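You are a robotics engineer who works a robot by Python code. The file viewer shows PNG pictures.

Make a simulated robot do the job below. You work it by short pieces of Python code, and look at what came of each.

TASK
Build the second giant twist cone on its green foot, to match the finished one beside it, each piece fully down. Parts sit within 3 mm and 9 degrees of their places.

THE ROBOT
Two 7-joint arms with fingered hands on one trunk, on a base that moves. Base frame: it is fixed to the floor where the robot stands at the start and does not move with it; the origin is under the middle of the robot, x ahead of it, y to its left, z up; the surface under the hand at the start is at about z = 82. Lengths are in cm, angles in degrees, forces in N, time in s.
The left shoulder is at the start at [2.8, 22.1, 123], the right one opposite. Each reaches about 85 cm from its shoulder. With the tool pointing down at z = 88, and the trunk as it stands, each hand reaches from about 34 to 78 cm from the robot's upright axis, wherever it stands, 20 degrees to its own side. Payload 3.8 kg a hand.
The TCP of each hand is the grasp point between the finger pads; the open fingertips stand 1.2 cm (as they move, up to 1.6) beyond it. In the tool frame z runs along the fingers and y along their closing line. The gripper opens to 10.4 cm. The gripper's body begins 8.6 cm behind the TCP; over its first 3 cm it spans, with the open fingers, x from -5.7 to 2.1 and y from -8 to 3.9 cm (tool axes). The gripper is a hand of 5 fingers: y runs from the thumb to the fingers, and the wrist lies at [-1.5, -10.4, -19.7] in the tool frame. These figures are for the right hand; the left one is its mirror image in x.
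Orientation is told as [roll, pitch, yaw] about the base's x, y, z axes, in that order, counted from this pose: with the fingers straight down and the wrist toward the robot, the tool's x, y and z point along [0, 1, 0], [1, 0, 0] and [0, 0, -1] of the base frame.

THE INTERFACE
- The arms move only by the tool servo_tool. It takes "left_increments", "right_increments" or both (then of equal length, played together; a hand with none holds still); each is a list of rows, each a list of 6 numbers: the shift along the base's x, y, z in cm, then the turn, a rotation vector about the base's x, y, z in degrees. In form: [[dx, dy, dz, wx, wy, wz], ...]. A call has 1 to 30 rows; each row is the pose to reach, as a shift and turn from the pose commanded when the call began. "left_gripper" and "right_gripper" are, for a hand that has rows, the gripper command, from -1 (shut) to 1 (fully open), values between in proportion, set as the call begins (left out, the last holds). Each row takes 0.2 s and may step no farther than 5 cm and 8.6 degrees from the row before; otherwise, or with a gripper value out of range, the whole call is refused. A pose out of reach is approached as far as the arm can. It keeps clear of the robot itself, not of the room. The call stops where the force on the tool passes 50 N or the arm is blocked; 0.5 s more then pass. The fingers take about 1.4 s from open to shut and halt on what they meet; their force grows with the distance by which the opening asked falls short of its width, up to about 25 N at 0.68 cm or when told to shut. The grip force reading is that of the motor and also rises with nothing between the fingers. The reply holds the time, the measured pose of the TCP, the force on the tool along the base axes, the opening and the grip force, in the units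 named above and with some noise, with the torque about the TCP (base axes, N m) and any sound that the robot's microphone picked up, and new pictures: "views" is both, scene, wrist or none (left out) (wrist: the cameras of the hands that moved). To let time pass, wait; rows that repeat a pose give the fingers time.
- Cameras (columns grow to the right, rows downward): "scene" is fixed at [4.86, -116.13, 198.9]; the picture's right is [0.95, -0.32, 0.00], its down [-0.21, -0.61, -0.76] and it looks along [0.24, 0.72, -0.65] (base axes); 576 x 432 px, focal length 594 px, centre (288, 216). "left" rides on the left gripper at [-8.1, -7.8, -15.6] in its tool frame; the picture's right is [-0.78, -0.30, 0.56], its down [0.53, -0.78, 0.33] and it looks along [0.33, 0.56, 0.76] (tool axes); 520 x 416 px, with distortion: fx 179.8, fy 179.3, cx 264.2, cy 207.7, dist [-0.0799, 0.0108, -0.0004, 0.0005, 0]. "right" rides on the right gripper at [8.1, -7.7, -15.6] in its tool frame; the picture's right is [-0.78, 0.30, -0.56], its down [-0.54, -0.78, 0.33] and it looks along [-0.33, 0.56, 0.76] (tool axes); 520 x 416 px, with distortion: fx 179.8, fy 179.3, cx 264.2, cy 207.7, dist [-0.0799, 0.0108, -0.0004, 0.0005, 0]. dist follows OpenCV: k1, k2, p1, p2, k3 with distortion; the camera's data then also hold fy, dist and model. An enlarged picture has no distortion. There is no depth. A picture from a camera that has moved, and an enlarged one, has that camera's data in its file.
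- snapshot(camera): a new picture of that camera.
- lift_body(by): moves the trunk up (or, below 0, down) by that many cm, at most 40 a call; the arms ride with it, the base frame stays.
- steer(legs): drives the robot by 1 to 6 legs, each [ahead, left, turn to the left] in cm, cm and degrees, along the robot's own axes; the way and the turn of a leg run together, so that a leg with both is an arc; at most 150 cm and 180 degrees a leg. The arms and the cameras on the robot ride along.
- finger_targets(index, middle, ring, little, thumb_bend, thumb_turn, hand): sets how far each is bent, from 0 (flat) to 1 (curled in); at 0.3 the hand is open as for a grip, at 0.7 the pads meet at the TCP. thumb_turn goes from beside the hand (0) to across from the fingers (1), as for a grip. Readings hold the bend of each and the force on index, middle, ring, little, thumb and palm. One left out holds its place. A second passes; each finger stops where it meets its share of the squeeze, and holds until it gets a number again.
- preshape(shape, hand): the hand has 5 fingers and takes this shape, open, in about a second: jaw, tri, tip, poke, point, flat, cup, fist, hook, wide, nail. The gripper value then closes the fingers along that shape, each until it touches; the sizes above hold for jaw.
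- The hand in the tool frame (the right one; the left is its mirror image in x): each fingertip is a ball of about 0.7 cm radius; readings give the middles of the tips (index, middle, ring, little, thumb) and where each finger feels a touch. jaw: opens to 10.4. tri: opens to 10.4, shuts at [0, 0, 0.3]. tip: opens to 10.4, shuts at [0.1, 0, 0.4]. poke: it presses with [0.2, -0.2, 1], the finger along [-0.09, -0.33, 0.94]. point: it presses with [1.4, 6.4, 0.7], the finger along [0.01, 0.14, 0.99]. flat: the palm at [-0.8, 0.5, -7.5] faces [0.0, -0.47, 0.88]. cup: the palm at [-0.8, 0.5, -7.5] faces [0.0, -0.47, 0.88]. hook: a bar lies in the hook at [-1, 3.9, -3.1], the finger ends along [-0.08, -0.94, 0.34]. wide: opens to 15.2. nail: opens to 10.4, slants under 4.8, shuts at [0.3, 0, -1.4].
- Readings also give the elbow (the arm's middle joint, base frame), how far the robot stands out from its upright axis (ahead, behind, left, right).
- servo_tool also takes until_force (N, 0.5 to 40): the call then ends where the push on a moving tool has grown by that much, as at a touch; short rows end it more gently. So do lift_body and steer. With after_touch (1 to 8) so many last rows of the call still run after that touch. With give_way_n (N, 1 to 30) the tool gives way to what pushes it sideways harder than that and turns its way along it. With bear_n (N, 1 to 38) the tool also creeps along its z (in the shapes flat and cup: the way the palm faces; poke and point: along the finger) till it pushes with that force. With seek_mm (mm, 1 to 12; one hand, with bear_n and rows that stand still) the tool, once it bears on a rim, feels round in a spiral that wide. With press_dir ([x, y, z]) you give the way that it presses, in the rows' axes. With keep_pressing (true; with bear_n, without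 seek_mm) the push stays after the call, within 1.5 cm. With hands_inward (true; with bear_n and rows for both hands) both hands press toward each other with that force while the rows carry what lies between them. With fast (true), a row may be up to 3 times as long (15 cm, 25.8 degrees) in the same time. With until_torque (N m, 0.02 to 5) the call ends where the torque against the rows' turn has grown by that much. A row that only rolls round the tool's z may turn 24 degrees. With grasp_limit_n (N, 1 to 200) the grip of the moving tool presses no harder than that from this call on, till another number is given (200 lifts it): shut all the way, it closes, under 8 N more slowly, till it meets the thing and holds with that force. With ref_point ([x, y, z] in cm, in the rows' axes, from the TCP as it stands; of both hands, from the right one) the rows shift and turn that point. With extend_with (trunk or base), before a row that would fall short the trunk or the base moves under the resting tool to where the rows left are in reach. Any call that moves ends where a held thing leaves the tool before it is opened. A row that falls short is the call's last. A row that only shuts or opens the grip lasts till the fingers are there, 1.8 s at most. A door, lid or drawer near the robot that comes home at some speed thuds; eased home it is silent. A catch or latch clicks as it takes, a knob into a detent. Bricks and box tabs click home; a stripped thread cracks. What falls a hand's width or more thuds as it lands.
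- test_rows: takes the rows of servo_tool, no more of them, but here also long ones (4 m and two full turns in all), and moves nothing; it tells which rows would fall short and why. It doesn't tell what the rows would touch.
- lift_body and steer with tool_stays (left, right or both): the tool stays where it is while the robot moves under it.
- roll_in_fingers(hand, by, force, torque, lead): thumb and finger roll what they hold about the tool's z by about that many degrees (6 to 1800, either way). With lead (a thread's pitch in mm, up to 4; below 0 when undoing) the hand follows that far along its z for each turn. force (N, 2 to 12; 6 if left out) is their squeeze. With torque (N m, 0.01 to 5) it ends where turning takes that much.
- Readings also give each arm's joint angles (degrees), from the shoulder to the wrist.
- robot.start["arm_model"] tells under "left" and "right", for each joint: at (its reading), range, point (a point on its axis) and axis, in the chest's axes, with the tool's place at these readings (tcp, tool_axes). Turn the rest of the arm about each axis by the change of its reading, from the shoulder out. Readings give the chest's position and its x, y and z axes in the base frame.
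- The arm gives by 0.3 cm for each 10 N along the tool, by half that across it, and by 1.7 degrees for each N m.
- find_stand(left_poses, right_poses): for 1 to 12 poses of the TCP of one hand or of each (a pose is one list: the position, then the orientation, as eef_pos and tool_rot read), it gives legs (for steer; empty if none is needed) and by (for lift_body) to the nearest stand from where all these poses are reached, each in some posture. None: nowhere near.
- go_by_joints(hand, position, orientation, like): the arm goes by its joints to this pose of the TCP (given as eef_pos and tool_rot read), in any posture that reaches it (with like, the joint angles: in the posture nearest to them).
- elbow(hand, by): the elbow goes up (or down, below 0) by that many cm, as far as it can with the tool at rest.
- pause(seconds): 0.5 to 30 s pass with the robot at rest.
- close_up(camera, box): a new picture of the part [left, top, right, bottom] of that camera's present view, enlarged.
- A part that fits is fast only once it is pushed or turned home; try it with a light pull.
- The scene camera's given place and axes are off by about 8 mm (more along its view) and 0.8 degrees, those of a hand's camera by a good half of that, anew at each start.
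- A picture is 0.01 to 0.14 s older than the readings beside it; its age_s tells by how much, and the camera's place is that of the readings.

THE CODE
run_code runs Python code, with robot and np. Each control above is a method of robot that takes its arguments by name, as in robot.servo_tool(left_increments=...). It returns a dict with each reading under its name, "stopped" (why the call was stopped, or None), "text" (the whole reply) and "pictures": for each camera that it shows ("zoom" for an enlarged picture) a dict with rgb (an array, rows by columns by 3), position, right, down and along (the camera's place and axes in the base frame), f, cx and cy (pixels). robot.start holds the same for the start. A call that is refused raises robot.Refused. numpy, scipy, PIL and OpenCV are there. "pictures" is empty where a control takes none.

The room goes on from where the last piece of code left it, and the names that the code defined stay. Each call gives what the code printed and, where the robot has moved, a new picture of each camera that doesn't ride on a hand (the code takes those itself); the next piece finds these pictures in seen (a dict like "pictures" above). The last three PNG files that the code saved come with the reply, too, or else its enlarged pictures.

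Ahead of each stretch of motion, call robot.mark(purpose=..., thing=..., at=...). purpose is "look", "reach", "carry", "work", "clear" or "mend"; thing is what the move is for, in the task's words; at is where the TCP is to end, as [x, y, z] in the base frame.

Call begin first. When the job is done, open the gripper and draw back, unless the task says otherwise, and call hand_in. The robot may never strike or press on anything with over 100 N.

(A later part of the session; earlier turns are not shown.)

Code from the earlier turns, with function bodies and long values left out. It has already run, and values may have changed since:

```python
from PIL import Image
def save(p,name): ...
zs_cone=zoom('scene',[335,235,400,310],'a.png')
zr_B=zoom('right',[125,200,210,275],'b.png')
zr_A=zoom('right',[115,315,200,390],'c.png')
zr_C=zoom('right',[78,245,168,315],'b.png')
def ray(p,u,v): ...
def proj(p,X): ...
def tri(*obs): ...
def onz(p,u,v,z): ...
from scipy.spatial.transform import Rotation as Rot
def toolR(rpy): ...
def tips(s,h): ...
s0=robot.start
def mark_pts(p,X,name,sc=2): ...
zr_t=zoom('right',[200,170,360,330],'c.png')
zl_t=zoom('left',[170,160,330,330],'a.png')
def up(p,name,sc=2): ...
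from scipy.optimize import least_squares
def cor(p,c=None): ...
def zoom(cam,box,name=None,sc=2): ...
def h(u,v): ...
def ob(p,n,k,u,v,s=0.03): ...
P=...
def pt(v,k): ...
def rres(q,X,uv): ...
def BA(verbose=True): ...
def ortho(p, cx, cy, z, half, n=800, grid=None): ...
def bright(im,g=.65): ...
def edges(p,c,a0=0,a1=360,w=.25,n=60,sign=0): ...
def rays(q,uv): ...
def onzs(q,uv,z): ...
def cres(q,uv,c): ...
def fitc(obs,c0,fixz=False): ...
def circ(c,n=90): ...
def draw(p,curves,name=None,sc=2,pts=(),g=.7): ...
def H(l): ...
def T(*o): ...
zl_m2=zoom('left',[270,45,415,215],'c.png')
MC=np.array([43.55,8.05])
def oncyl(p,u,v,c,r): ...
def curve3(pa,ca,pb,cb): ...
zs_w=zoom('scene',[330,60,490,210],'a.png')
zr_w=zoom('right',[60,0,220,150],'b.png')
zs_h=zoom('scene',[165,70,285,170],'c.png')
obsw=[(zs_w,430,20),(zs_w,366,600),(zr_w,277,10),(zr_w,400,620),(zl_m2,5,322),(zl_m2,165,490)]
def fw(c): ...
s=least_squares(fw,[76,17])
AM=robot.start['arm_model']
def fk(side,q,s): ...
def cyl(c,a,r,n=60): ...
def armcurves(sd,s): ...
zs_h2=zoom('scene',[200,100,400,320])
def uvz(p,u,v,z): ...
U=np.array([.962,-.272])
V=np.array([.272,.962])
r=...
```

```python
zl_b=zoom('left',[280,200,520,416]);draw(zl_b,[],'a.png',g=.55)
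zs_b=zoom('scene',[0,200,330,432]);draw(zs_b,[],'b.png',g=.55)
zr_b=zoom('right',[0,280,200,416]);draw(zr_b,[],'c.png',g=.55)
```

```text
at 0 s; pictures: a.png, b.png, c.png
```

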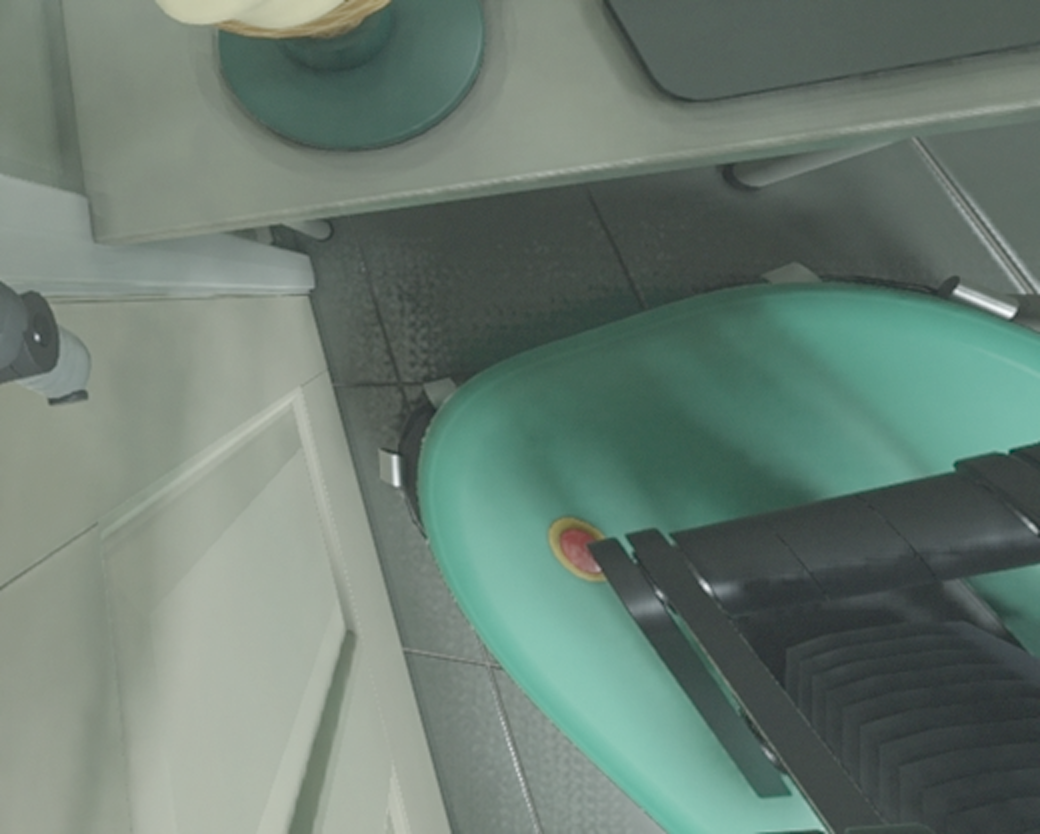

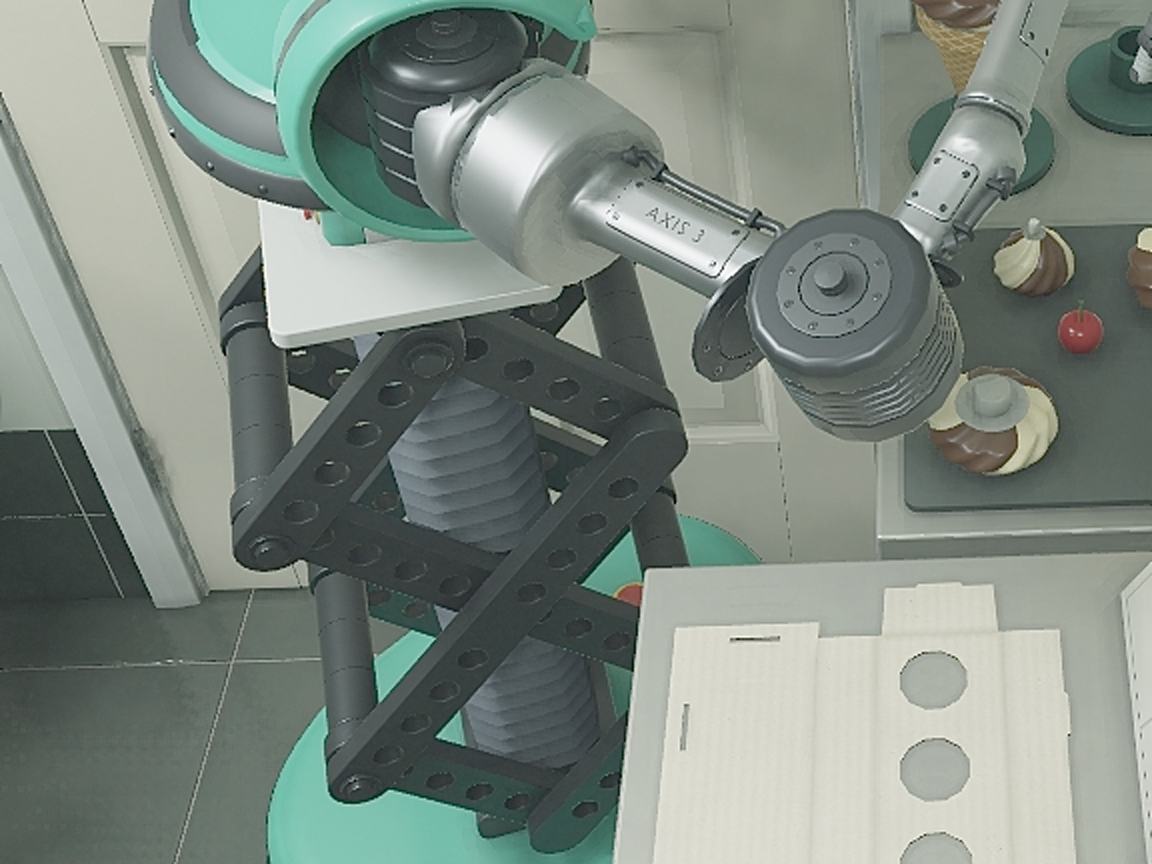

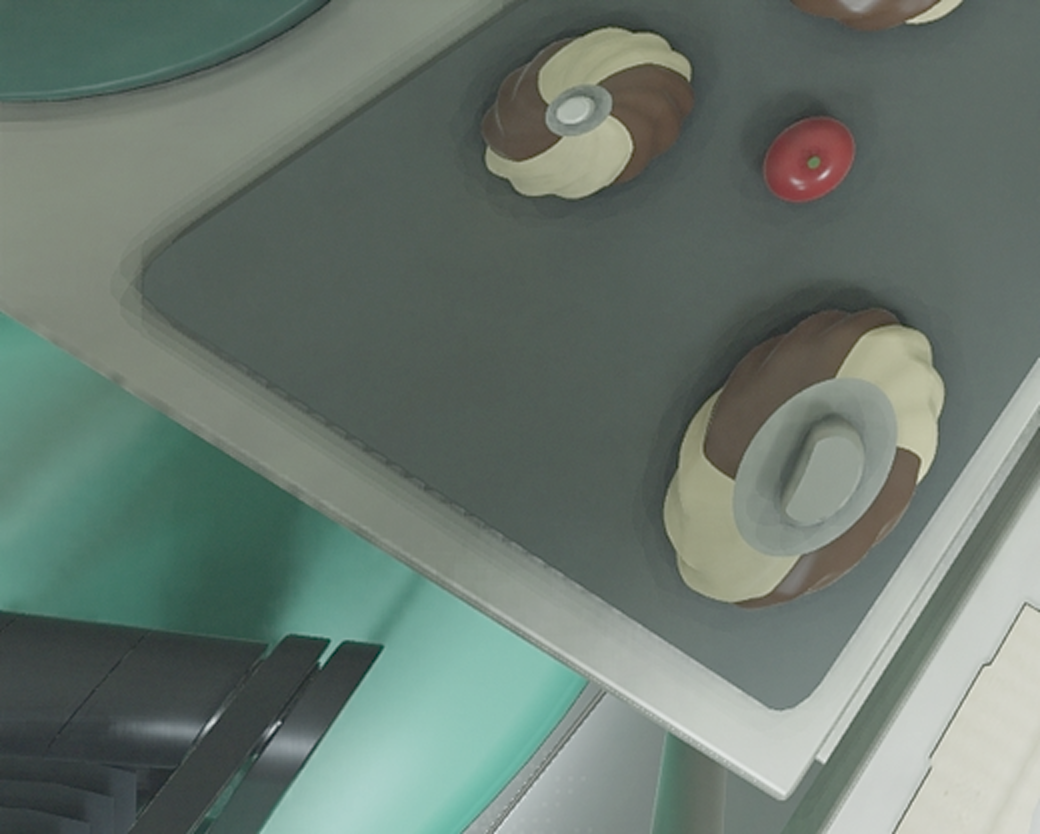

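```python
def avg(cam,box,n=3):
    ims=[zoom(cam,box) for i in range(n)];p=ims[0];p['rgb']=np.mean([i['rgb'].astype(float) for i in ims],0).astype(np.uint8);return p
zl_b2=avg('left',[340,220,520,380])
Image.fromarray(bright(ortho(zl_b2,20,0,0,50,1000,10),.5)).save('a.png')
Image.fromarray(bright(ortho(zl_b2,20,0,8,50,1000,10),.5)).save('b.png')
zl_b3=avg('left',[440,225,520,300]);draw(zl_b3,[],'c.png',g=.5)
for nm,u,v,z in [('neighbour corner',645,570,82),('table corner',878,540,82.1),('neighbour edge',616,860,82)]: print(nm,uvz(zs_b,u,v,z))
print('door foot',uvz(zs_b,210,590,0),uvz(zl_b,314,292,0),uvz(zl_b,447,830,0),'frame',uvz(zl_b,314,258,0))
print('legs',uvz(zl_b,320,230,1),uvz(zl_b,740,177,1))
print('scissor',T((zr_b,382,646),(zs_b,660,440)))
```

```text
neighbour corner (array([  8.14, -25.45,  82.  ]), np.float64(14.76), np.float64(-22.27))
table corner (array([ 24.09, -28.2 ,  82.1 ]), np.float64(30.85), np.float64(-20.58))
neighbour edge (array([  2.37, -46.31,  82.  ]), np.float64(14.87), np.float64(-43.9))
door foot (array([-38.33,  51.58,   0.  ]), np.float64(-50.9), np.float64(39.19)) (array([37.2 , 27.48,  0.  ]), np.float64(28.32), np.float64(36.56)) (array([-19.78,  45.13,   0.  ]), np.float64(-31.3), np.float64(38.03)) frame (array([41.72, 24.74,  0.  ]), np.float64(33.41), np.float64(35.15))
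legs (array([45.07, 21.49,  1.  ]), np.float64(37.51), np.float64(32.93)) (array([ 31.42, -26.27,   1.  ]), np.float64(37.37), np.float64(-16.73))
scissor (array([ 17.08, -10.12,  72.15]), [6.23, 6.23])
at 0 s; pictures: a.png, b.png, c.png
```

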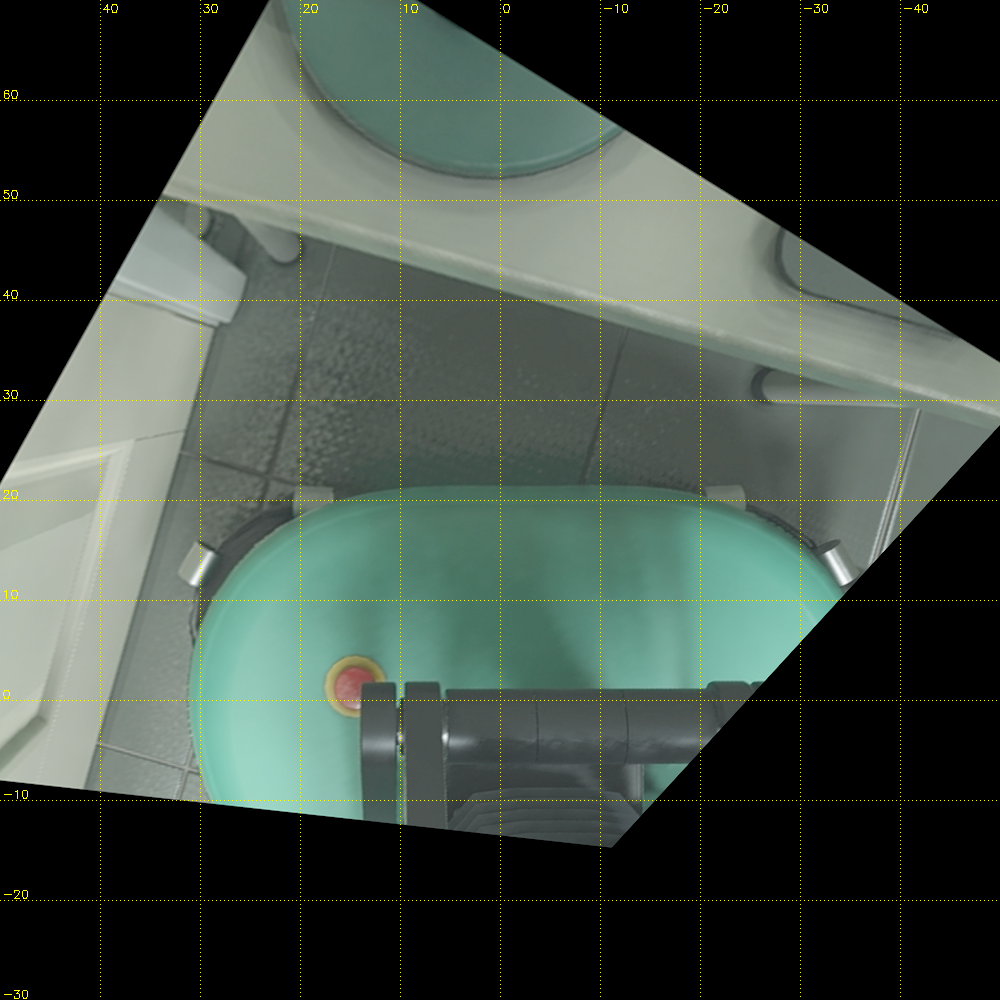

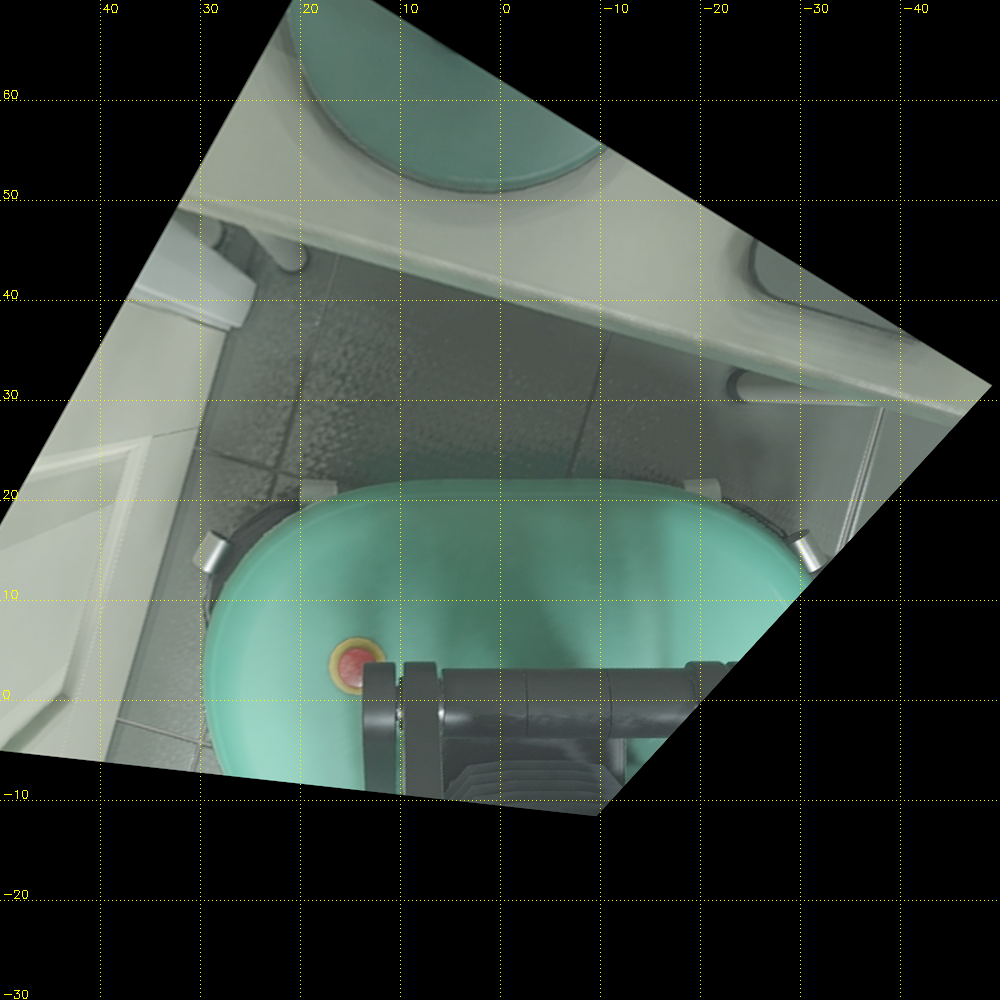

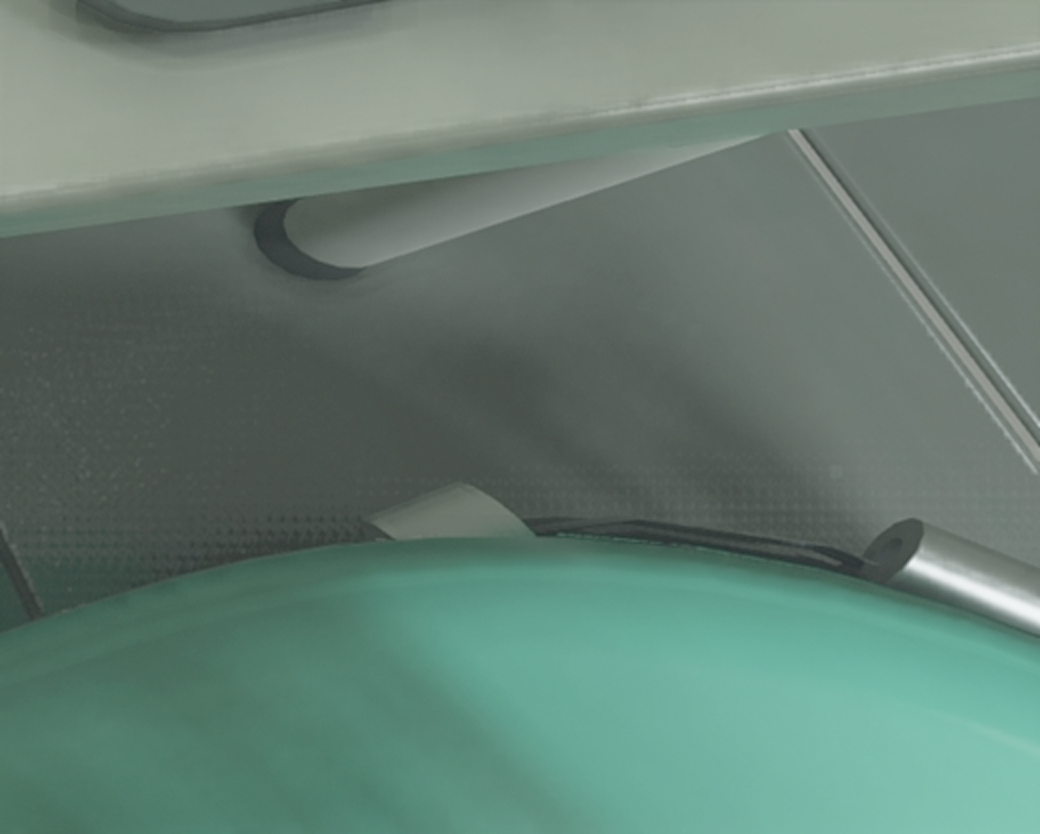

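```python
def state(phi,lift=0,dx=0,dy=0):
    Rz=Rot.from_euler('z',phi,degrees=True).as_matrix()
    return {'chest axes':(Rz@np.array(s0['chest axes']).T).T,'chest position':Rz@np.array(s0['chest position'])+[dx,dy,lift]}
def rodr(a,t):
    K=np.array([[0,-a[2],a[1]],[a[2],0,-a[0]],[-a[1],a[0],0]]);return np.eye(3)+np.sin(t)*K+(1-np.cos(t))*K@K
AMn={sd:(np.array(AM[sd]['point']),np.array([np.array(a)/np.linalg.norm(a) for a in AM[sd]['axis']]),np.array(AM[sd]['at']),np.array(AM[sd]['tcp']),np.array(AM[sd]['tool_axes']).T,np.array(AM[sd]['range'])) for sd in AM}
def fk(side,q,s):
    P_,A_,at,tc,ta,_=AMn[side];Rc=np.array(s['chest axes']).T;pc=np.array(s['chest position'])
    R=np.eye(3);t=np.zeros(3);pts=[];axs=[]
    for i in range(7):
        p=R@P_[i]+t;a=R@A_[i];pts.append(p);axs.append(a)
        Ri=rodr(a,np.radians(q[i]-at[i]));R=Ri@R;t=Ri@(t-p)+p
    return np.array(pts)@Rc.T+pc,np.array(axs)@Rc.T,Rc@(R@tc+t)+pc,Rc@R@ta
def ik(side,pos,Rg,s,q0,it=80,center=0.0):
    rng=AMn[side][5];q=np.array(q0,float)
    for k in range(it):
        pts,axs,tcp,Rt=fk(side,q,s)
        e=np.r_[np.array(pos)-tcp,20*Rot.from_matrix(Rg@Rt.T).as_rotvec()]
        J=np.vstack([np.cross(axs,tcp-pts).T,20*axs.T])
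        Jp=J.T@np.linalg.inv(J@J.T+1.0*np.eye(6));dq=Jp@e
        if center and k<it-12:
            z=(q-rng.mean(1))/(rng[:,1]-rng[:,0])*2;g=-center*z**7
            dq+=(np.eye(7)-np.linalg.pinv(J)@J)@g
        dq=np.degrees(dq);dq*=min(1,15/max(1e-9,np.abs(dq).max()));q=np.clip(q+dq,rng[:,0],rng[:,1])
        if not center and np.linalg.norm(e)<.01: break
    return q,np.linalg.norm(e),np.min(np.minimum(q-rng[:,0],rng[:,1]-q)),pts
qR=np.array(s0['right_joint angles'])
for e in (2,10,20,30,40,60,90,120,144):
    q=qR.copy();q[3]=e;pts=fk('right',q,s0)[0];print(e,round(np.linalg.norm(pts[5]-pts[1]),1),end='; ')
print()
poses=[('Kpick',[53.85,-27.2,99],80),('Kplace',[58.75,11.5,99.7],80),('Kover',[58.75,11.5,106],80),('Bpick',[54.8,-13.2,87.8],100),('Bturn',[54.8,-13.2,87.8],10),('Bplace',[58.75,11.5,103.7],60),('Apick',[34.5,-22.4,87.6],0),('Apick',[34.5,-22.4,87.6],25),('Aplace',[58.75,11.5,107.5],70),('Aplace',[58.75,11.5,107.5],94),('Cpick',[42.6,-8,85],10),('Cpick',[42.6,-8,85],120),('Cplace',[58.75,11.5,109],10),('ch',[58.75,11.5,116],40)]
for phi,lift in [(15,0),(20,0),(25,0),(20,6),(25,6),(30,8)]:
    s=state(phi,lift);print('phi',phi,'lift',lift)
    for n,pos,yaw in poses:
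        q,e,m,pts=ik('right',pos,toolR([0,0,yaw]),s,qR,center=.6)
        print('  %-7s%4d err %.1f margin %4.0f'%(n,yaw,e,m),q.round(0),pts[3].round(0))
```

```text
111.]
  Kplace   80 err 13.5 margin    0 [  79.   25.  -71.   67.  -90.   64. -172.] [ 37. -23. 117.]
  Kover    80 err 12.6 margin    0 [  84.   25.  -67.   67.  -89.   70. -172.] [ 38. -23. 119.]
  Bpick   100 err 30.3 margin    0 [  50.   42.  -41.   66.  -89.   82. -172.] [ 31. -33. 109.]
  Bturn    10 err 0.0 margin   22 [  72.   68.  -92.  112. -142.   54. -112.] [ 27. -43. 118.]
  Bplace   60 err 1.4 margin    0 [  95.   32.  -91.   80.  -91.   53. -172.] [ 37. -26. 123.]
  Apick     0 err 6.3 margin    0 [  52.  103.  -95.  144. -164.   56.  -84.] [ 13. -50. 125.]
  Apick    25 err 1.4 margin    0 [  77.  112. -117.  144. -156.   34. -127.] [  7. -50. 124.]
  Aplace   70 err 7.1 margin    0 [  89.   29.  -76.   74.  -90.   64. -172.] [ 38. -25. 122.]
  Aplace   94 err 19.9 margin    0 [  85.   15.  -58.   51.  -89.   81. -172.] [ 38. -18. 120.]
  Cpick    10 err 0.0 margin    4 [  68.   66. -100.  130. -160.   67.  -90.] [ 28. -42. 116.]
  Cpick   120 err 30.1 margin    0 [  39.   46.  -45.   92.  -89.   81. -172.] [ 28. -36. 106.]
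  Cplace   10 err 0.0 margin   43 [ 109.   24. -101.   85. -110.   72. -109.] [ 37. -23. 130.]
  ch       40 err 0.0 margin   22 [ 110.   29.  -92.   81.  -94.   65. -150.] [ 37. -25. 130.]
phi 20 lift 0
  Kpick    80 err 26.9 margin    0 [  47.   85.  -46.   85.  -60.   71. -172.] [ 25. -45. 121.]
  Kplace   80 err 12.1 margin    0 [  78.   34.  -71.   74.  -90.   62. -172.] [ 39. -25. 117.]
  Kover    80 err 11.2 margin    0 [  83.   34.  -67.   75.  -89.   69. -172.] [ 39. -24. 119.]
  Bpick   100 err 29.5 margin    0 [  41.   49.  -32.   73.  -88.   82. -172.] [ 31. -35. 108.]
  Bturn    10 err 0.0 margin   21 [  64.   76.  -85.  116. -143.   54. -110.] [ 28. -43. 118.]
  Bplace   60 err 0.2 margin    0 [  96.   40.  -93.   86.  -92.   52. -172.] [ 39. -27. 124.]
  Apick     0 err 9.4 margin    0 [  64.  112. -112.  144. -164.   55.  -84.] [ 12. -49. 126.]
  Apick    25 err 3.3 margin    0 [  82.  123. -124.  144. -156.   32. -132.] [  6. -49. 124.]
  Aplace   70 err 5.9 margin    0 [  90.   38.  -77.   81.  -90.   63. -172.] [ 39. -26. 122.]
  Aplace   94 err 18.1 margin    0 [  81.   25.  -57.   62.  -89.   81. -172.] [ 39. -20. 119.]
  Cpick    10 err 0.0 margin    2 [  62.   72.  -95.  134. -162.   68.  -89.] [ 29. -42. 116.]
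  Cpick   120 err 29.6 margin    0 [  30.   51.  -37.   97.  -88.   80. -172.] [ 28. -36. 107.]
  Cplace   10 err 0.0 margin   40 [ 109.   32. -101.   91. -112.   75. -107.] [ 39. -23. 129.]
  ch       40 err 0.0 margin   25 [ 111.   37.  -93.   87.  -96.   67. -147.] [ 38. -26. 130.]
phi 25 lift 0
  Kpick    80 err 27.4 margin    0 [ 108.   95. -109.   89.  -57.   69. -172.] [ 25. -45. 122.]
  Kplace   80 err 10.9 margin    0 [  77.   43.  -71.   81.  -90.   61. -172.] [ 40. -26. 117.]
  Kover    80 err 10.1 margin    0 [  81.   43.  -66.   81.  -89.   69. -172.] [ 40. -25. 119.]
  Bpick   100 err 29.0 margin    0 [  30.   54.  -21.   79.  -88.   82. -172.] [ 31. -35. 108.]
  Bturn    10 err 0.0 margin   19 [  54.   84.  -76.  120. -145.   53. -107.] [ 29. -43. 120.]
  Bplace   60 err 0.0 margin    3 [  97.   48.  -94.   92.  -94.   52. -169.] [ 40. -28. 124.]
  Apick     0 err 11.5 margin    0 [  81.  128. -131.  144. -164.   52.  -94.] [  8. -48. 125.]
  Apick    25 err 4.8 margin    0 [  82.  133. -127.  144. -156.   29. -136.] [  5. -47. 125.]
  Aplace   70 err 4.8 margin    0 [  90.   46.  -77.   87.  -90.   63. -172.] [ 40. -27. 122.]
  Aplace   94 err 16.7 margin    0 [  78.   34.  -54.   70.  -89.   81. -172.] [ 41. -21. 118.]
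  Cpick    10 err 0.4 margin    0 [  53.   79.  -89.  137. -164.   68.  -86.] [ 30. -42. 117.]
  Cpick   120 err 29.4 margin    0 [  20.   56.  -26.  101.  -88.   78. -172.] [ 29. -37. 107.]
  Cplace   10 err 0.0 margin   38 [ 110.   39. -101.   96. -113.   77. -105.] [ 40. -24. 129.]
  ch       40 err 0.0 margin   27 [ 111.   45.  -93.   92.  -98.   68. -145.] [ 40. -26. 130.]
phi 20 lift 6
  Kpick    80 err 27.6 margin    0 [  20.   75.  -17.   82.  -70.   72. -172.] [ 25. -44. 122.]
  Kplace   80 err 13.3 margin    0 [  74.   33.  -74.   71.  -90.   56. -172.] [ 38. -24. 121.]
  Kover    80 err 12.0 margin    0 [  78.   34.  -71.   74.  -90.   63. -172.] [ 39. -25. 123.]
  Bpick   100 err 32.4 margin    0 [  42.   44.  -36.   62.  -89.   77. -172.] [ 32. -32. 113.]
  Bturn    10 err 0.0 margin   12 [  56.   71.  -84.  110. -152.   49. -106.] [ 29. -42. 122.]
  Bplace   60 err 0.0 margin    0 [  94.   39.  -99.   85.  -94.   44. -172.] [ 39. -27. 128.]
  Apick     0 err 10.6 margin    0 [  33.   98.  -91.  144. -164.   59.  -69.] [ 20. -48. 130.]
  Apick    25 err 1.1 margin    0 [ 102.  122. -147.  138. -164.   32. -134.] [  6. -49. 124.]
  Aplace   70 err 6.2 margin    0 [  87.   39.  -83.   81.  -90.   56. -172.] [ 39. -26. 126.]
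  Aplace   94 err 19.1 margin    0 [  76.   26.  -59.   62.  -89.   75. -172.] [ 39. -21. 122.]
  Cpick    10 err 3.1 margin    0 [  60.   67. -103.  125. -164.   64.  -82.] [ 30. -40. 121.]
  Cpick   120 err 32.1 margin    0 [  32.   48.  -44.   88.  -89.   74. -172.] [ 28. -35. 111.]
  Cplace   10 err 0.0 margin   44 [ 103.   32. -103.   92. -118.   71. -103.] [ 39. -23. 133.]
  ch       40 err 0.0 margin   28 [ 107.   38.  -96.   90. -101.   61. -144.] [ 38. -26. 134.]
phi 25 lift 6
  Kpick    80 err 30.4 margin    0 [  84.   91.  -96.   84.  -50.   61. -172.] [ 26. -44. 128.]
  Kplace   80 err 12.1 margin    0 [  73.   43.  -74.   79.  -90.   54. -172.] [ 40. -25. 121.]
  Kover    80 err 10.9 margin    0 [  77.   43.  -70.   81.  -90.   61. -172.] [ 40. -26. 123.]
  Bpick   100 err 31.8 margin    0 [  32.   50.  -26.   69.  -88.   77. -172.] [ 32. -33. 113.]
  Bturn    10 err 0.0 margin   10 [  44.   78.  -74.  113. -154.   49. -103.] [ 30. -41. 123.]
  Bplace   60 err 0.0 margin    4 [  95.   47. -101.   91.  -96.   44. -168.] [ 40. -27. 129.]
  Apick     0 err 13.1 margin    0 [  31.  103.  -94.  144. -164.   60.  -60.] [ 23. -46. 132.]
  Apick    25 err 0.3 margin    0 [  99.  133. -147.  140. -163.   30. -140.] [  5. -47. 125.]
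  Aplace   70 err 5.1 margin    0 [  88.   47.  -84.   87.  -90.   54. -172.] [ 40. -27. 127.]
  Aplace   94 err 17.8 margin    0 [  73.   35.  -57.   70.  -89.   75. -172.] [ 40. -22. 121.]
  Cpick    10 err 4.3 margin    0 [  53.   73.  -98.  129. -164.   64.  -80.] [ 31. -40. 121.]
  Cpick   120 err 31.8 margin    0 [  22.   53.  -35.   92.  -89.   73. -172.] [ 29. -36. 112.]
  Cplace   10 err 0.0 margin   42 [ 103.   40. -102.   97. -120.   73. -101.] [ 41. -24. 132.]
  ch       40 err 0.0 margin   31 [ 107.   46.  -96.   96. -103.   63. -141.] [ 40. -27. 134.]
phi 30 lift 8
  Kpick    80 err 28.6 margin    0 [ 146.  110. -145.   87.  -70.   71. -172.] [ 25. -44. 123.]
  Kplace   80 err 11.5 margin    0 [  70.   51.  -75.   83.  -90.   50. -172.] [ 41. -26. 123.]
  Kover    80 err 10.3 margin    0 [  74.   52.  -71.   87.  -90.   58. -172.] [ 41. -27. 125.]
  Bpick   100 err 32.4 margin    0 [  21.   52.  -17.   71.  -88.   75. -172.] [ 32. -33. 114.]
  Bturn    10 err 0.0 margin    5 [  29.   82.  -64.  114. -159.   46.  -95.] [ 31. -41. 126.]
  Bplace   60 err 0.0 margin    8 [  95.   55. -104.   95. -100.   41. -164.] [ 41. -27. 131.]
  Apick     0 err 16.4 margin    0 [  16.  102.  -87.  144. -164.   65.  -50.] [ 28. -43. 134.]
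  Apick    25 err 3.1 margin    0 [ 100.  142. -147.  137. -164.   26. -145.] [  4. -45. 126.]
  Aplace   70 err 4.2 margin    0 [  88.   56.  -88.   93.  -91.   50. -172.] [ 41. -28. 129.]
  Aplace   94 err 17.1 margin    0 [  67.   44.  -54.   77.  -89.   72. -172.] [ 41. -23. 122.]
  Cpick    10 err 6.6 margin    0 [  47.   76.  -96.  128. -164.   64.  -74.] [ 33. -38. 123.]
  Cpick   120 err 32.5 margin    0 [  11.   56.  -27.   93.  -88.   69. -172.] [ 30. -35. 114.]
  Cplace   10 err 0.0 margin   40 [ 101.   48. -102.  102. -124.   74.  -98.] [ 42. -24. 133.]
  ch       40 err 0.0 margin   34 [ 104.   55.  -96.  101. -107.   63. -138.] [ 41. -27. 134.]
at 0 s; pictures: none, as the robot has not moved
```

```python
for e in (2,10,20,30,40,60,90,120,144):
    q=qR.copy();q[3]=e;pts=fk('right',q,s0)[0];print(e,round(np.linalg.norm(pts[5]-pts[1]),1),end='; ')
print()
qF=qR.copy();qF[4]+=180;qF[5]*=-1;qF[6]+=180
for phi,lift in [(0,0),(10,0),(15,0),(20,0)]:
    s=state(phi,lift);print('phi',phi,'lift',lift)
    for n,pos,yaw in poses:
        q,e,m,pts=ik('right',pos,toolR([0,0,yaw]),s,qF,center=.6)
        print('  %-7s%4d err %.1f margin %4.0f'%(n,yaw,e,m),q.round(0),pts[3].round(0))
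```

```text
2 62.1; 10 62.3; 20 62.1; 30 61.4; 40 60.3; 60 56.7; 90 48.1; 120 36.2; 144 25.0; 
phi 0 lift 0
  Kpick    80 err 0.0 margin   35 [ 69.  53. -59.  74. 106. -80. -65.] [ 21. -44. 116.]
  Kplace   80 err 0.0 margin   21 [ 83.  -2. -71.  41.  93. -66. -44.] [ 32. -18. 118.]
  Kover    80 err 0.0 margin   21 [ 89.  -2. -71.  41.  96. -70. -41.] [ 32. -18. 121.]
  Bpick   100 err 0.0 margin   37 [ 65.  29. -64.  57. 100. -78. -82.] [ 27. -34. 111.]
  Bturn    10 err 0.0 margin   45 [ 60.  44. -74.  99.  38. -60.  50.] [ 23. -41. 111.]
  Bplace   60 err 0.0 margin   28 [ 86.   5. -74.  58.  81. -62. -10.] [ 32. -22. 120.]
  Apick     0 err 0.0 margin    3 [ 41.  82. -73. 141.  19. -62.  78.] [  8. -51. 118.]
  Apick    25 err 0.0 margin    7 [ 42.  88. -73. 137.  34. -39.  47.] [  6. -51. 120.]
  Aplace   70 err 0.0 margin   25 [ 90.   2. -72.  50.  91. -67. -25.] [ 32. -20. 122.]
  Aplace   94 err 0.3 margin    6 [ 95. -17. -64.  11.  99. -81. -68.] [ 30. -11. 125.]
  Cpick    10 err 0.0 margin   24 [ 51.  47. -78. 120.  21. -70.  68.] [ 20. -41. 108.]
  Cpick   120 err 0.0 margin   39 [ 60.  37. -72.  84. 101. -76. -82.] [ 24. -37. 110.]
  Cplace   10 err 0.0 margin   25 [ 99.   2. -87.  66.  63. -74.  58.] [ 32. -20. 126.]
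  ch       40 err 0.0 margin   27 [102.   4. -79.  60.  81. -69.  18.] [ 32. -21. 128.]
phi 10 lift 0
  Kpick    80 err 0.0 margin   39 [ 56.  71. -49.  85. 111. -76. -64.] [ 22. -46. 117.]
  Kplace   80 err 0.0 margin   40 [ 78.  17. -67.  61.  87. -66. -33.] [ 35. -22. 116.]
  Kover    80 err 0.0 margin   40 [ 84.  17. -68.  61.  91. -70. -30.] [ 36. -22. 119.]
  Bpick   100 err 0.0 margin   40 [ 57.  46. -58.  72. 101. -75. -76.] [ 28. -37. 111.]
  Bturn    10 err 0.0 margin   36 [ 57.  59. -72. 108.  37. -59.  58.] [ 25. -42. 113.]
  Bplace   60 err 0.0 margin   45 [ 82.  22. -72.  73.  77. -63.  -1.] [ 36. -24. 118.]
  Apick     0 err 3.1 margin    0 [ 35.  96. -75. 144.  12. -58.  92.] [ 12. -50. 124.]
  Apick    25 err 0.0 margin    1 [ 37. 103. -76. 143.  20. -32.  66.] [ 10. -50. 126.]
  Aplace   70 err 0.0 margin   43 [ 86.  20. -70.  68.  86. -68. -16.] [ 36. -23. 120.]
  Aplace   94 err 0.0 margin   34 [ 88.  11. -67.  49.  99. -78. -50.] [ 36. -19. 121.]
  Cpick    10 err 0.0 margin   17 [ 46.  59. -76. 127.  19. -71.  76.] [ 23. -42. 110.]
  Cpick   120 err 0.0 margin   43 [ 52.  51. -66.  95. 101. -72. -79.] [ 26. -39. 110.]
  Cplace   10 err 0.0 margin   38 [100.  17. -89.  79.  62. -77.  65.] [ 36. -22. 126.]
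  ch       40 err 0.0 margin   43 [101.  20. -79.  74.  78. -71.  26.] [ 36. -24. 127.]
phi 15 lift 0
  Kpick    80 err 0.0 margin   45 [ 53.  82. -52.  89. 118. -70. -66.] [ 22. -47. 120.]
  Kplace   80 err 0.0 margin   49 [ 76.  26. -66.  69.  86. -65. -29.] [ 37. -24. 116.]
  Kover    80 err 0.0 margin   45 [ 83.  26. -67.  69.  90. -70. -26.] [ 38. -24. 119.]
  Bpick   100 err 0.0 margin   42 [ 51.  54. -53.  78. 103. -73. -75.] [ 29. -38. 111.]
  Bturn    10 err 0.0 margin   32 [ 54.  67. -71. 112.  37. -58.  62.] [ 26. -43. 115.]
  Bplace   60 err 0.0 margin   52 [ 82.  30. -71.  80.  76. -63.   2.] [ 37. -26. 118.]
  Apick     0 err 5.8 margin    0 [ 34. 104. -79. 144.   7. -56. 100.] [ 15. -49. 127.]
  Apick    25 err 1.4 margin    0 [ 36. 110. -81. 144.   9. -30.  78.] [ 13. -49. 129.]
  Aplace   70 err 0.0 margin   48 [ 85.  28. -70.  75.  86. -67. -12.] [ 37. -25. 120.]
  Aplace   94 err 0.0 margin   38 [ 86.  21. -66.  59.  98. -77. -45.] [ 38. -21. 120.]
  Cpick    10 err 0.0 margin   14 [ 44.  65. -74. 130.  18. -70.  80.] [ 25. -42. 112.]
  Cpick   120 err 0.0 margin   44 [ 47.  59. -62. 100. 102. -69. -78.] [ 27. -40. 111.]
  Cplace   10 err 0.0 margin   37 [101.  25. -90.  85.  63. -78.  68.] [ 38. -23. 126.]
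  ch       40 err 0.0 margin   43 [101.  28. -80.  81.  77. -72.  29.] [ 37. -25. 127.]
phi 20 lift 0
  Kpick    80 err 0.0 margin   39 [ 70.  92. -74.  93. 125. -66. -69.] [ 22. -47. 123.]
  Kplace   80 err 0.0 margin   51 [ 74.  34. -66.  76.  87. -64. -25.] [ 38. -25. 116.]
  Kover    80 err 0.0 margin   46 [ 82.  35. -67.  76.  90. -69. -23.] [ 39. -25. 119.]
  Bpick   100 err 0.0 margin   45 [ 44.  62. -48.  83. 105. -70. -74.] [ 30. -39. 112.]
  Bturn    10 err 0.0 margin   28 [ 52.  75. -71. 116.  36. -56.  67.] [ 27. -43. 117.]
  Bplace   60 err 0.0 margin   52 [ 81.  38. -71.  86.  76. -63.   6.] [ 39. -26. 118.]
  Apick     0 err 8.4 margin    0 [ 35. 111. -85. 144.   1. -54. 107.] [ 16. -48. 130.]
  Apick    25 err 3.4 margin    0 [ 36. 117. -87. 144.  -3. -28.  90.] [ 15. -47. 132.]
  Aplace   70 err 0.0 margin   48 [ 84.  37. -69.  81.  85. -67.  -9.] [ 39. -26. 120.]
  Aplace   94 err 0.0 margin   39 [ 84.  31. -66.  67.  99. -76. -41.] [ 39. -23. 120.]
  Cpick    10 err 0.0 margin   10 [ 40.  72. -73. 134.  16. -70.  85.] [ 27. -42. 114.]
  Cpick   120 err 0.0 margin   40 [ 43.  67. -60. 104. 105. -65. -78.] [ 28. -41. 113.]
  Cplace   10 err 0.0 margin   35 [102.  32. -91.  91.  62. -80.  71.] [ 39. -23. 127.]
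  ch       40 err 0.0 margin   42 [102.  36. -81.  87.  77. -73.  32.] [ 39. -25. 127.]
at 0 s; pictures: none, as the robot has not moved
```

```python
cur=np.array(s0['right_eef_pos'])
def tr(pos,yaw,phi=0):
    p=Rot.from_euler('z',-phi,degrees=True).apply(pos);y=yaw-phi
    r=robot.test_rows(right_increments=[list(np.r_[p[:2]-cur[:2],3])+[0,0,y],list(p-cur)+[0,0,y]])
    print(pos,yaw,'phi',phi,'->',r['text'].replace('\n',' | '))
for yaw in (0,40,60,80): tr([58.75,11.5,99.7],yaw)
for yaw in (40,80): tr([58.75,11.5,99.7],yaw,10)
for yaw in (40,80): tr([58.75,11.5,99.7],yaw,15)
tr([58.75,11.5,113],40);tr([58.75,11.5,113],40,10)
tr([53.85,-27.2,99],80);tr([54.8,-13.2,87.8],100)
```

```text
[58.75, 11.5, 99.7] 0 phi 0 -> every row is in reach | right fingertips at the last pose, as now bent (base frame): [[64.5, 12.0, 99.4], [64.6, 10.3, 99.3], [64.6, 8.6, 99.7], [64.4, 7.1, 101.6], [52.8, 11.4, 99.5]]
[58.75, 11.5, 99.7] 40 phi 0 -> every row is in reach | right fingertips at the last pose, as now bent (base frame): [[62.8, 15.6, 99.4], [64.0, 14.4, 99.3], [65.1, 13.1, 99.7], [65.9, 11.8, 101.6], [54.2, 7.6, 99.5]]
[58.75, 11.5, 99.7] 60 phi 0 -> right hand would fall short: row 1, 2 (row 1: joint 7 at its end (1 is at the shoulder); short by 6.7 cm and 12.0 degrees; another posture of the arm reaches the last pose; with extend_with the robot looks for a place from which the rows are in reach) | right fingertips at the last pose, as now bent (base frame): [[61.1, 16.7, 99.4], [62.6, 16.0, 99.3], [64.1, 15.1, 99.7], [65.3, 14.2, 101.6], [55.8, 6.3, 99.5]]
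[58.75, 11.5, 99.7] 80 phi 0 -> right hand would fall short: row 1, 2 (row 1: joint 7 at its end (1 is at the shoulder); short by 13.7 cm and 33.0 degrees; another posture of the arm reaches the last pose; with extend_with the robot looks for a place from which the rows are in reach) | right fingertips at the last pose, as now bent (base frame): [[59.2, 17.2, 99.4], [60.9, 17.0, 99.3], [62.5, 16.7, 99.7], [64.0, 16.3, 101.6], [57.7, 5.6, 99.5]]
[58.75, 11.5, 99.7] 40 phi 10 -> every row is in reach | right fingertips at the last pose, as now bent (base frame): [[64.6, 4.5, 99.4], [65.5, 3.0, 99.3], [66.3, 1.6, 99.7], [66.9, 0.2, 101.6], [54.7, -1.9, 99.5]]
[58.75, 11.5, 99.7] 80 phi 10 -> right hand would fall short: row 1, 2 (row 1: joint 7 at its end (1 is at the shoulder); short by 9.5 cm and 27.0 degrees; another posture of the arm reaches the last pose; with extend_with the robot looks for a place from which the rows are in reach) | right fingertips at the last pose, as now bent (base frame): [[61.3, 6.7, 99.4], [62.9, 6.2, 99.3], [64.5, 5.6, 99.7], [65.8, 4.9, 101.6], [57.8, -4.5, 99.5]]
[58.75, 11.5, 99.7] 40 phi 15 -> every row is in reach | right fingertips at the last pose, as now bent (base frame): [[64.7, -1.2, 99.4], [65.5, -2.7, 99.3], [66.2, -4.2, 99.7], [66.7, -5.7, 101.6], [54.4, -6.7, 99.5]]
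[58.75, 11.5, 99.7] 80 phi 15 -> right hand would fall short: row 1, 2 (row 1: joint 7 at its end (1 is at the shoulder); short by 7.5 cm and 25.0 degrees; another posture of the arm reaches the last pose; with extend_with the robot looks for a place from which the rows are in reach) | right fingertips at the last pose, as now bent (base frame): [[61.6, 1.3, 99.4], [63.2, 0.7, 99.3], [64.7, 0.0, 99.7], [66.0, -0.8, 101.6], [57.2, -9.5, 99.5]]
[58.75, 11.5, 113] 40 phi 0 -> every row is in reach | right fingertips at the last pose, as now bent (base frame): [[62.8, 15.6, 112.7], [64.0, 14.4, 112.6], [65.1, 13.1, 113.0], [65.9, 11.8, 114.9], [54.2, 7.6, 112.8]]
[58.75, 11.5, 113] 40 phi 10 -> every row is in reach | right fingertips at the last pose, as now bent (base frame): [[64.6, 4.5, 112.7], [65.5, 3.0, 112.6], [66.3, 1.6, 113.0], [66.9, 0.2, 114.9], [54.7, -1.9, 112.8]]
[53.85, -27.2, 99] 80 phi 0 -> right hand would fall short: row 1, 2 (row 1: joint 7 at its end (1 is at the shoulder); short by 4.4 cm and 49.0 degrees; another posture of the arm reaches the last pose; with extend_with the robot looks for a place from which the rows are in reach) | right fingertips at the last pose, as now bent (base frame): [[54.3, -21.5, 98.7], [56.0, -21.7, 98.6], [57.6, -22.0, 99.0], [59.1, -22.4, 100.9], [52.8, -33.1, 98.8]]
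[54.8, -13.2, 87.8] 100 phi 0 -> right hand would fall short: row 1, 2 (row 1: joint 7 at its end (1 is at the shoulder); short by 5.8 cm and 63.0 degrees; another posture of the arm reaches the last pose; with extend_with the robot looks for a place from which the rows are in reach) | right fingertips at the last pose, as now bent (base frame): [[53.2, -7.7, 87.5], [54.9, -7.3, 87.4], [56.5, -7.0, 87.8], [58.0, -6.9, 89.7], [55.8, -19.1, 87.6]]
at 0 s; pictures: scene
```

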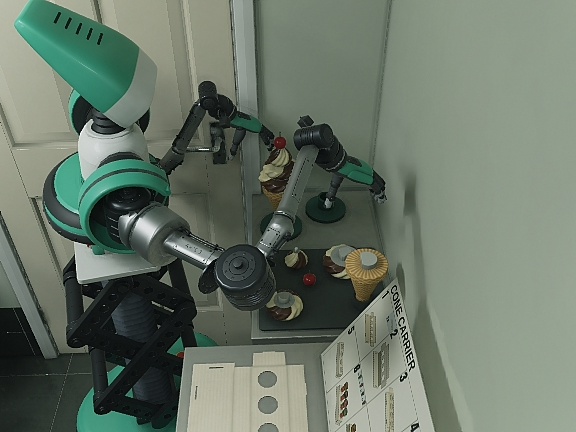

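```python
HS=np.array([[.6,5.9,.3,.8],[-1.1,5.9,.4,.8],[-2.8,5.9,0,.8],[-4.3,5.7,-1.9,.8],[0,-6,.2,.9],[1.2,6.3,-3.3,1.1],[-1.1,6.4,-3.4,1.1],[-3,6.3,-3.6,1.1],[-4.7,5.6,-4.8,1.1],[1.1,2.9,-7.5,1.3],[-4.6,2.6,-8,1.3],[-1.7,0,-9.5,3.8],[-1.7,-3,-11.5,3.8],[.2,-5.3,-3,1.2],[.3,-4,-7,1.9],[-1.5,-6.2,-14.1,3.9],[-1.5,-8,-16.5,3.9],[8.6,-8.5,-16.7,2.1],[5,-8.5,-17,1.4]])
HN=['tip']*5+['pip']*4+['mcp']*2+['palm']*2+['thumb']*2+['drum']*2+['cam','bracket']
def spheres(side,q,s=s0):
    pts,axs,tcp,Rt=fk(side,q,s);Hs=HS.copy()
    if side=='left': Hs[:,0]*=-1
    S=[np.c_[tcp+Hs[:,:3]@Rt.T,Hs[:,3]]];N=list(HN)
    S.append([np.r_[pts[5]+k*axs[5],3.1] for k in (-2,0,2)]);N+=['j6']*3
    S.append([np.r_[pts[5]*t+pts[4]*(1-t),2.8] for t in np.linspace(0,.9,9)]);N+=['fore']*9
    S.append([np.r_[pts[3]+k*axs[3],5.5] for k in (-2.5,2.5)]);N+=['elbow']*2
    return np.vstack(S),N
MODEL=np.array([[*MC,115.4,.4],[*MC,114.5,.3],[*MC,112.2,1.8],[*MC,109.3,2.2],[*MC,107.5,3.3],[*MC,103.8,4.5],[*MC,100,5.8],[*MC,96.5,5.2],[*MC,91,3.4]])
# poster points
a,b,c=P['p1'],P['p2'],P['p3'];e1=(a-b)/np.linalg.norm(a-b);e2=(c-a)/np.linalg.norm(c-a)
POST=np.array([np.r_[a+e1*s_+e2*t_,.8] for s_ in np.arange(-26,4.1,1.5) for t_ in np.arange(-1,45,1.5)])
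LEFT=spheres('left',s0['left_joint angles'])[0]
def clear(q,s=s0,extra=None):
    S,N=spheres('right',q,s);o={}
    def put(n,d): i=int(np.argmin(d));o[n]=(round(float(d[i]),1),N[i])
    put('front',68.7-S[:,:2]@U-S[:,3]);put('leftwall',36.3-S[:,:2]@V-S[:,3])
    for n,O in [('model',MODEL),('poster',POST),('larm',LEFT)]+([('extra',extra)] if extra is not None else []):
        put(n,(np.linalg.norm(S[:,None,:3]-O[None,:,:3],axis=2)-S[:,None,3]-O[None,:,3]).min(1))
    return o
def pathclear(Q,**k):
    o={}
    for q in Q:
        for n,v in clear(q,**k).items():
            if n not in o or v[0]<o[n][0]: o[n]=v
    return o
print(clear(qR))
for pos,yaw in [([53.85,-27.2,108],80),([50,-24,112],80),([46,-22,113],80),([44,-18,113],80),([46,-18,113],60),([48,-18,113],30),([51,-21,113.6],0),([40,-18,112],80)]:
    q,e,m,pts=ik('right',pos,toolR([0,0,yaw]),s0,qF,center=.3)
    Q=[qR+(q-qR)*t for t in np.linspace(0,1,31)];Tc=np.array([fk('right',x,s0)[2] for x in Q])
    dev=np.linalg.norm(np.cross(Tc-Tc[0],(Tc[-1]-Tc[0])/max(1e-6,np.linalg.norm(Tc[-1]-Tc[0]))),axis=1).max()
    print(pos,yaw,q.round(0),'dev %.0f'%dev,'mid',Tc[15].round(0),'zmin %.0f'%Tc[:,2].min(),pathclear(Q))
```

```text
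{'front': (5.4, 'pip'), 'leftwall': (34.8, 'cam'), 'model': (23.1, 'cam'), 'poster': (16.7, 'tip'), 'larm': (25.1, 'cam')}
[53.85, -27.2, 108] 80 [ 83.  54. -65.  74. 112. -86. -60.] dev 31 mid [ 66. -20. 142.] zmin 108 {'front': (-13.2, 'tip'), 'leftwall': (23.5, 'tip'), 'model': (15.9, 'tip'), 'poster': (6.6, 'tip'), 'larm': (20.3, 'tip')}
[50, -24, 112] 80 [ 86.  59. -65.  87. 114. -85. -50.] dev 26 mid [ 62. -17. 143.] zmin 112 {'front': (-8.6, 'tip'), 'leftwall': (23.1, 'tip'), 'model': (15.7, 'tip'), 'poster': (9.2, 'tip'), 'larm': (19.2, 'tip')}
[46, -22, 113] 80 [ 84.  64. -62.  98. 115. -83. -43.] dev 31 mid [ 59. -15. 144.] zmin 113 {'front': (-4.3, 'tip'), 'leftwall': (23.0, 'tip'), 'model': (14.9, 'tip'), 'poster': (11.3, 'tip'), 'larm': (18.2, 'tip')}
[44, -18, 113] 80 [ 83.  62. -61. 105. 113. -80. -36.] dev 32 mid [ 56. -12. 144.] zmin 113 {'front': (-0.6, 'tip'), 'leftwall': (22.0, 'tip'), 'model': (13.3, 'tip'), 'poster': (15.7, 'tip'), 'larm': (17.2, 'tip')}
[46, -18, 113] 60 [ 85.  64. -63. 109. 102. -73. -15.] dev 32 mid [ 55. -10. 143.] zmin 113 {'front': (0.7, 'tip'), 'leftwall': (22.1, 'tip'), 'model': (12.9, 'tip'), 'poster': (16.4, 'tip'), 'larm': (17.1, 'tip')}
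[48, -18, 113] 30 [ 91.  65. -70. 116.  83. -72.  22.] dev 31 mid [ 53.  -7. 142.] zmin 113 {'front': (2.4, 'tip'), 'leftwall': (21.3, 'tip'), 'model': (12.1, 'tip'), 'poster': (16.7, 'tip'), 'larm': (16.8, 'tip')}
[51, -21, 113.6] 0 [101.  61. -81. 114.  70. -80.  53.] dev 31 mid [ 55.  -7. 141.] zmin 114 {'front': (-0.4, 'tip'), 'leftwall': (20.6, 'tip'), 'model': (12.5, 'tip'), 'poster': (16.7, 'tip'), 'larm': (17.2, 'tip')}
[40, -18, 112] 80 [ 79.  69. -58. 115. 114. -78. -34.] dev 31 mid [ 54. -11. 143.] zmin 112 {'front': (2.3, 'tip'), 'leftwall': (22.5, 'tip'), 'model': (12.5, 'tip'), 'poster': (16.0, 'tip'), 'larm': (16.7, 'tip')}
at 0 s; pictures: none, as the robot has not moved
```

```python
def seg(qa,qb,n=16):
    Q=[qa+(qb-qa)*t for t in np.linspace(0,1,n)];Tc=np.array([fk('right',x,s0)[2] for x in Q])
    d=Tc[-1]-Tc[0];t=np.clip((Tc-Tc[0])@d/(d@d),0,1)
    return Q,Tc,np.linalg.norm(Tc-Tc[0]-t[:,None]*d,axis=1).max(),np.linalg.norm(np.diff(Tc,axis=0),axis=1).sum()
goal=[51.5,-25,108.5]
qG,e,m,pts=ik('right',goal,toolR([0,0,78]),s0,qF,center=.3);print(qG.round(0),clear(qG))
rng=np.random.default_rng(0);res=[]
def score(qm):
    A=seg(qR,qm,10);B=seg(qm,qG,10);c=pathclear(A[0][1:]+B[0][1:])
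    S=np.vstack([spheres('right',q)[0][:19] for q in A[0]+B[0]])
    body=(S[:,0]-S[:,3]).min()
    pen=10*max(0,5.5-c['front'][0])+10*max(0,9-c['model'][0])+10*max(0,7-c['poster'][0])+10*max(0,10-c['larm'][0])+10*max(0,A[2]-15)+10*max(0,B[2]-15)+5*max(0,26-body)+10*max(0,108-min(A[1][:,2].min(),B[1][:,2].min()))+max(0,20-abs(qm[5]))*2+max(0,qm[3]-134)*3
    return A[3]+B[3]+pen+.05*(np.abs(qm-qR).sum()+np.abs(qm-qG).sum()),pen,c,A,B
best=np.array([75,65,-60,125,0,-22,-95.]);bs=score(best)
for i in range(900):
    qm=best+rng.normal(size=7)*[5,5,6,4,14,7,14]*rng.choice([1,.4]);s_=score(qm)
    if s_[0]<bs[0]: best,bs=qm,s_
print(best.round(0),bs[:3],bs[3][2:],bs[4][2:]);print(bs[3][1].round(0),bs[4][1].round(0))
pts,axs,tcp,Rt=fk('right',best,s0);print(pts.round(0))
```

```text
[ 81.  58. -63.  84. 111. -82. -53.] {'front': (5.8, 'j6'), 'leftwall': (38.8, 'pip'), 'model': (23.0, 'tip'), 'poster': (9.7, 'tip'), 'larm': (34.0, 'pip')}
[ 81.  75. -58. 134.  73. -21. -24.] (np.float64(123.95882987726182), 0, {'front': (5.8, 'tip'), 'leftwall': (22.7, 'tip'), 'model': (9.7, 'tip'), 'poster': (9.7, 'tip'), 'larm': (13.0, 'tip')}) (np.float64(14.855440422665042), np.float64(63.26087294372131)) (np.float64(5.190359045476214), np.float64(28.149991355596747))
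[[ 51. -21. 114.]
 [ 47. -13. 115.]
 [ 42.  -6. 119.]
 [ 39.  -2. 126.]
 [ 38.  -2. 134.]
 [ 40.  -3. 139.]
 [ 44.  -6. 141.]
 [ 47.  -8. 139.]
 [ 49.  -9. 134.]
 [ 47.  -9. 127.]] [[ 47.  -9. 127.]
 [ 50. -11. 125.]
 [ 53. -14. 123.]
 [ 54. -16. 120.]
 [ 55. -18. 117.]
 [ 55. -20. 115.]
 [ 55. -22. 113.]
 [ 54. -23. 111.]
 [ 53. -24. 109.]
 [ 52. -25. 109.]]
[[  3. -15. 123.]
 [  3. -22. 123.]
 [  5. -31. 122.]
 [ 13. -50. 122.]
 [ 21. -43. 126.]
 [ 32. -24. 132.]
 [ 35. -20. 132.]]
at 0 s; pictures: none, as the robot has not moved
```

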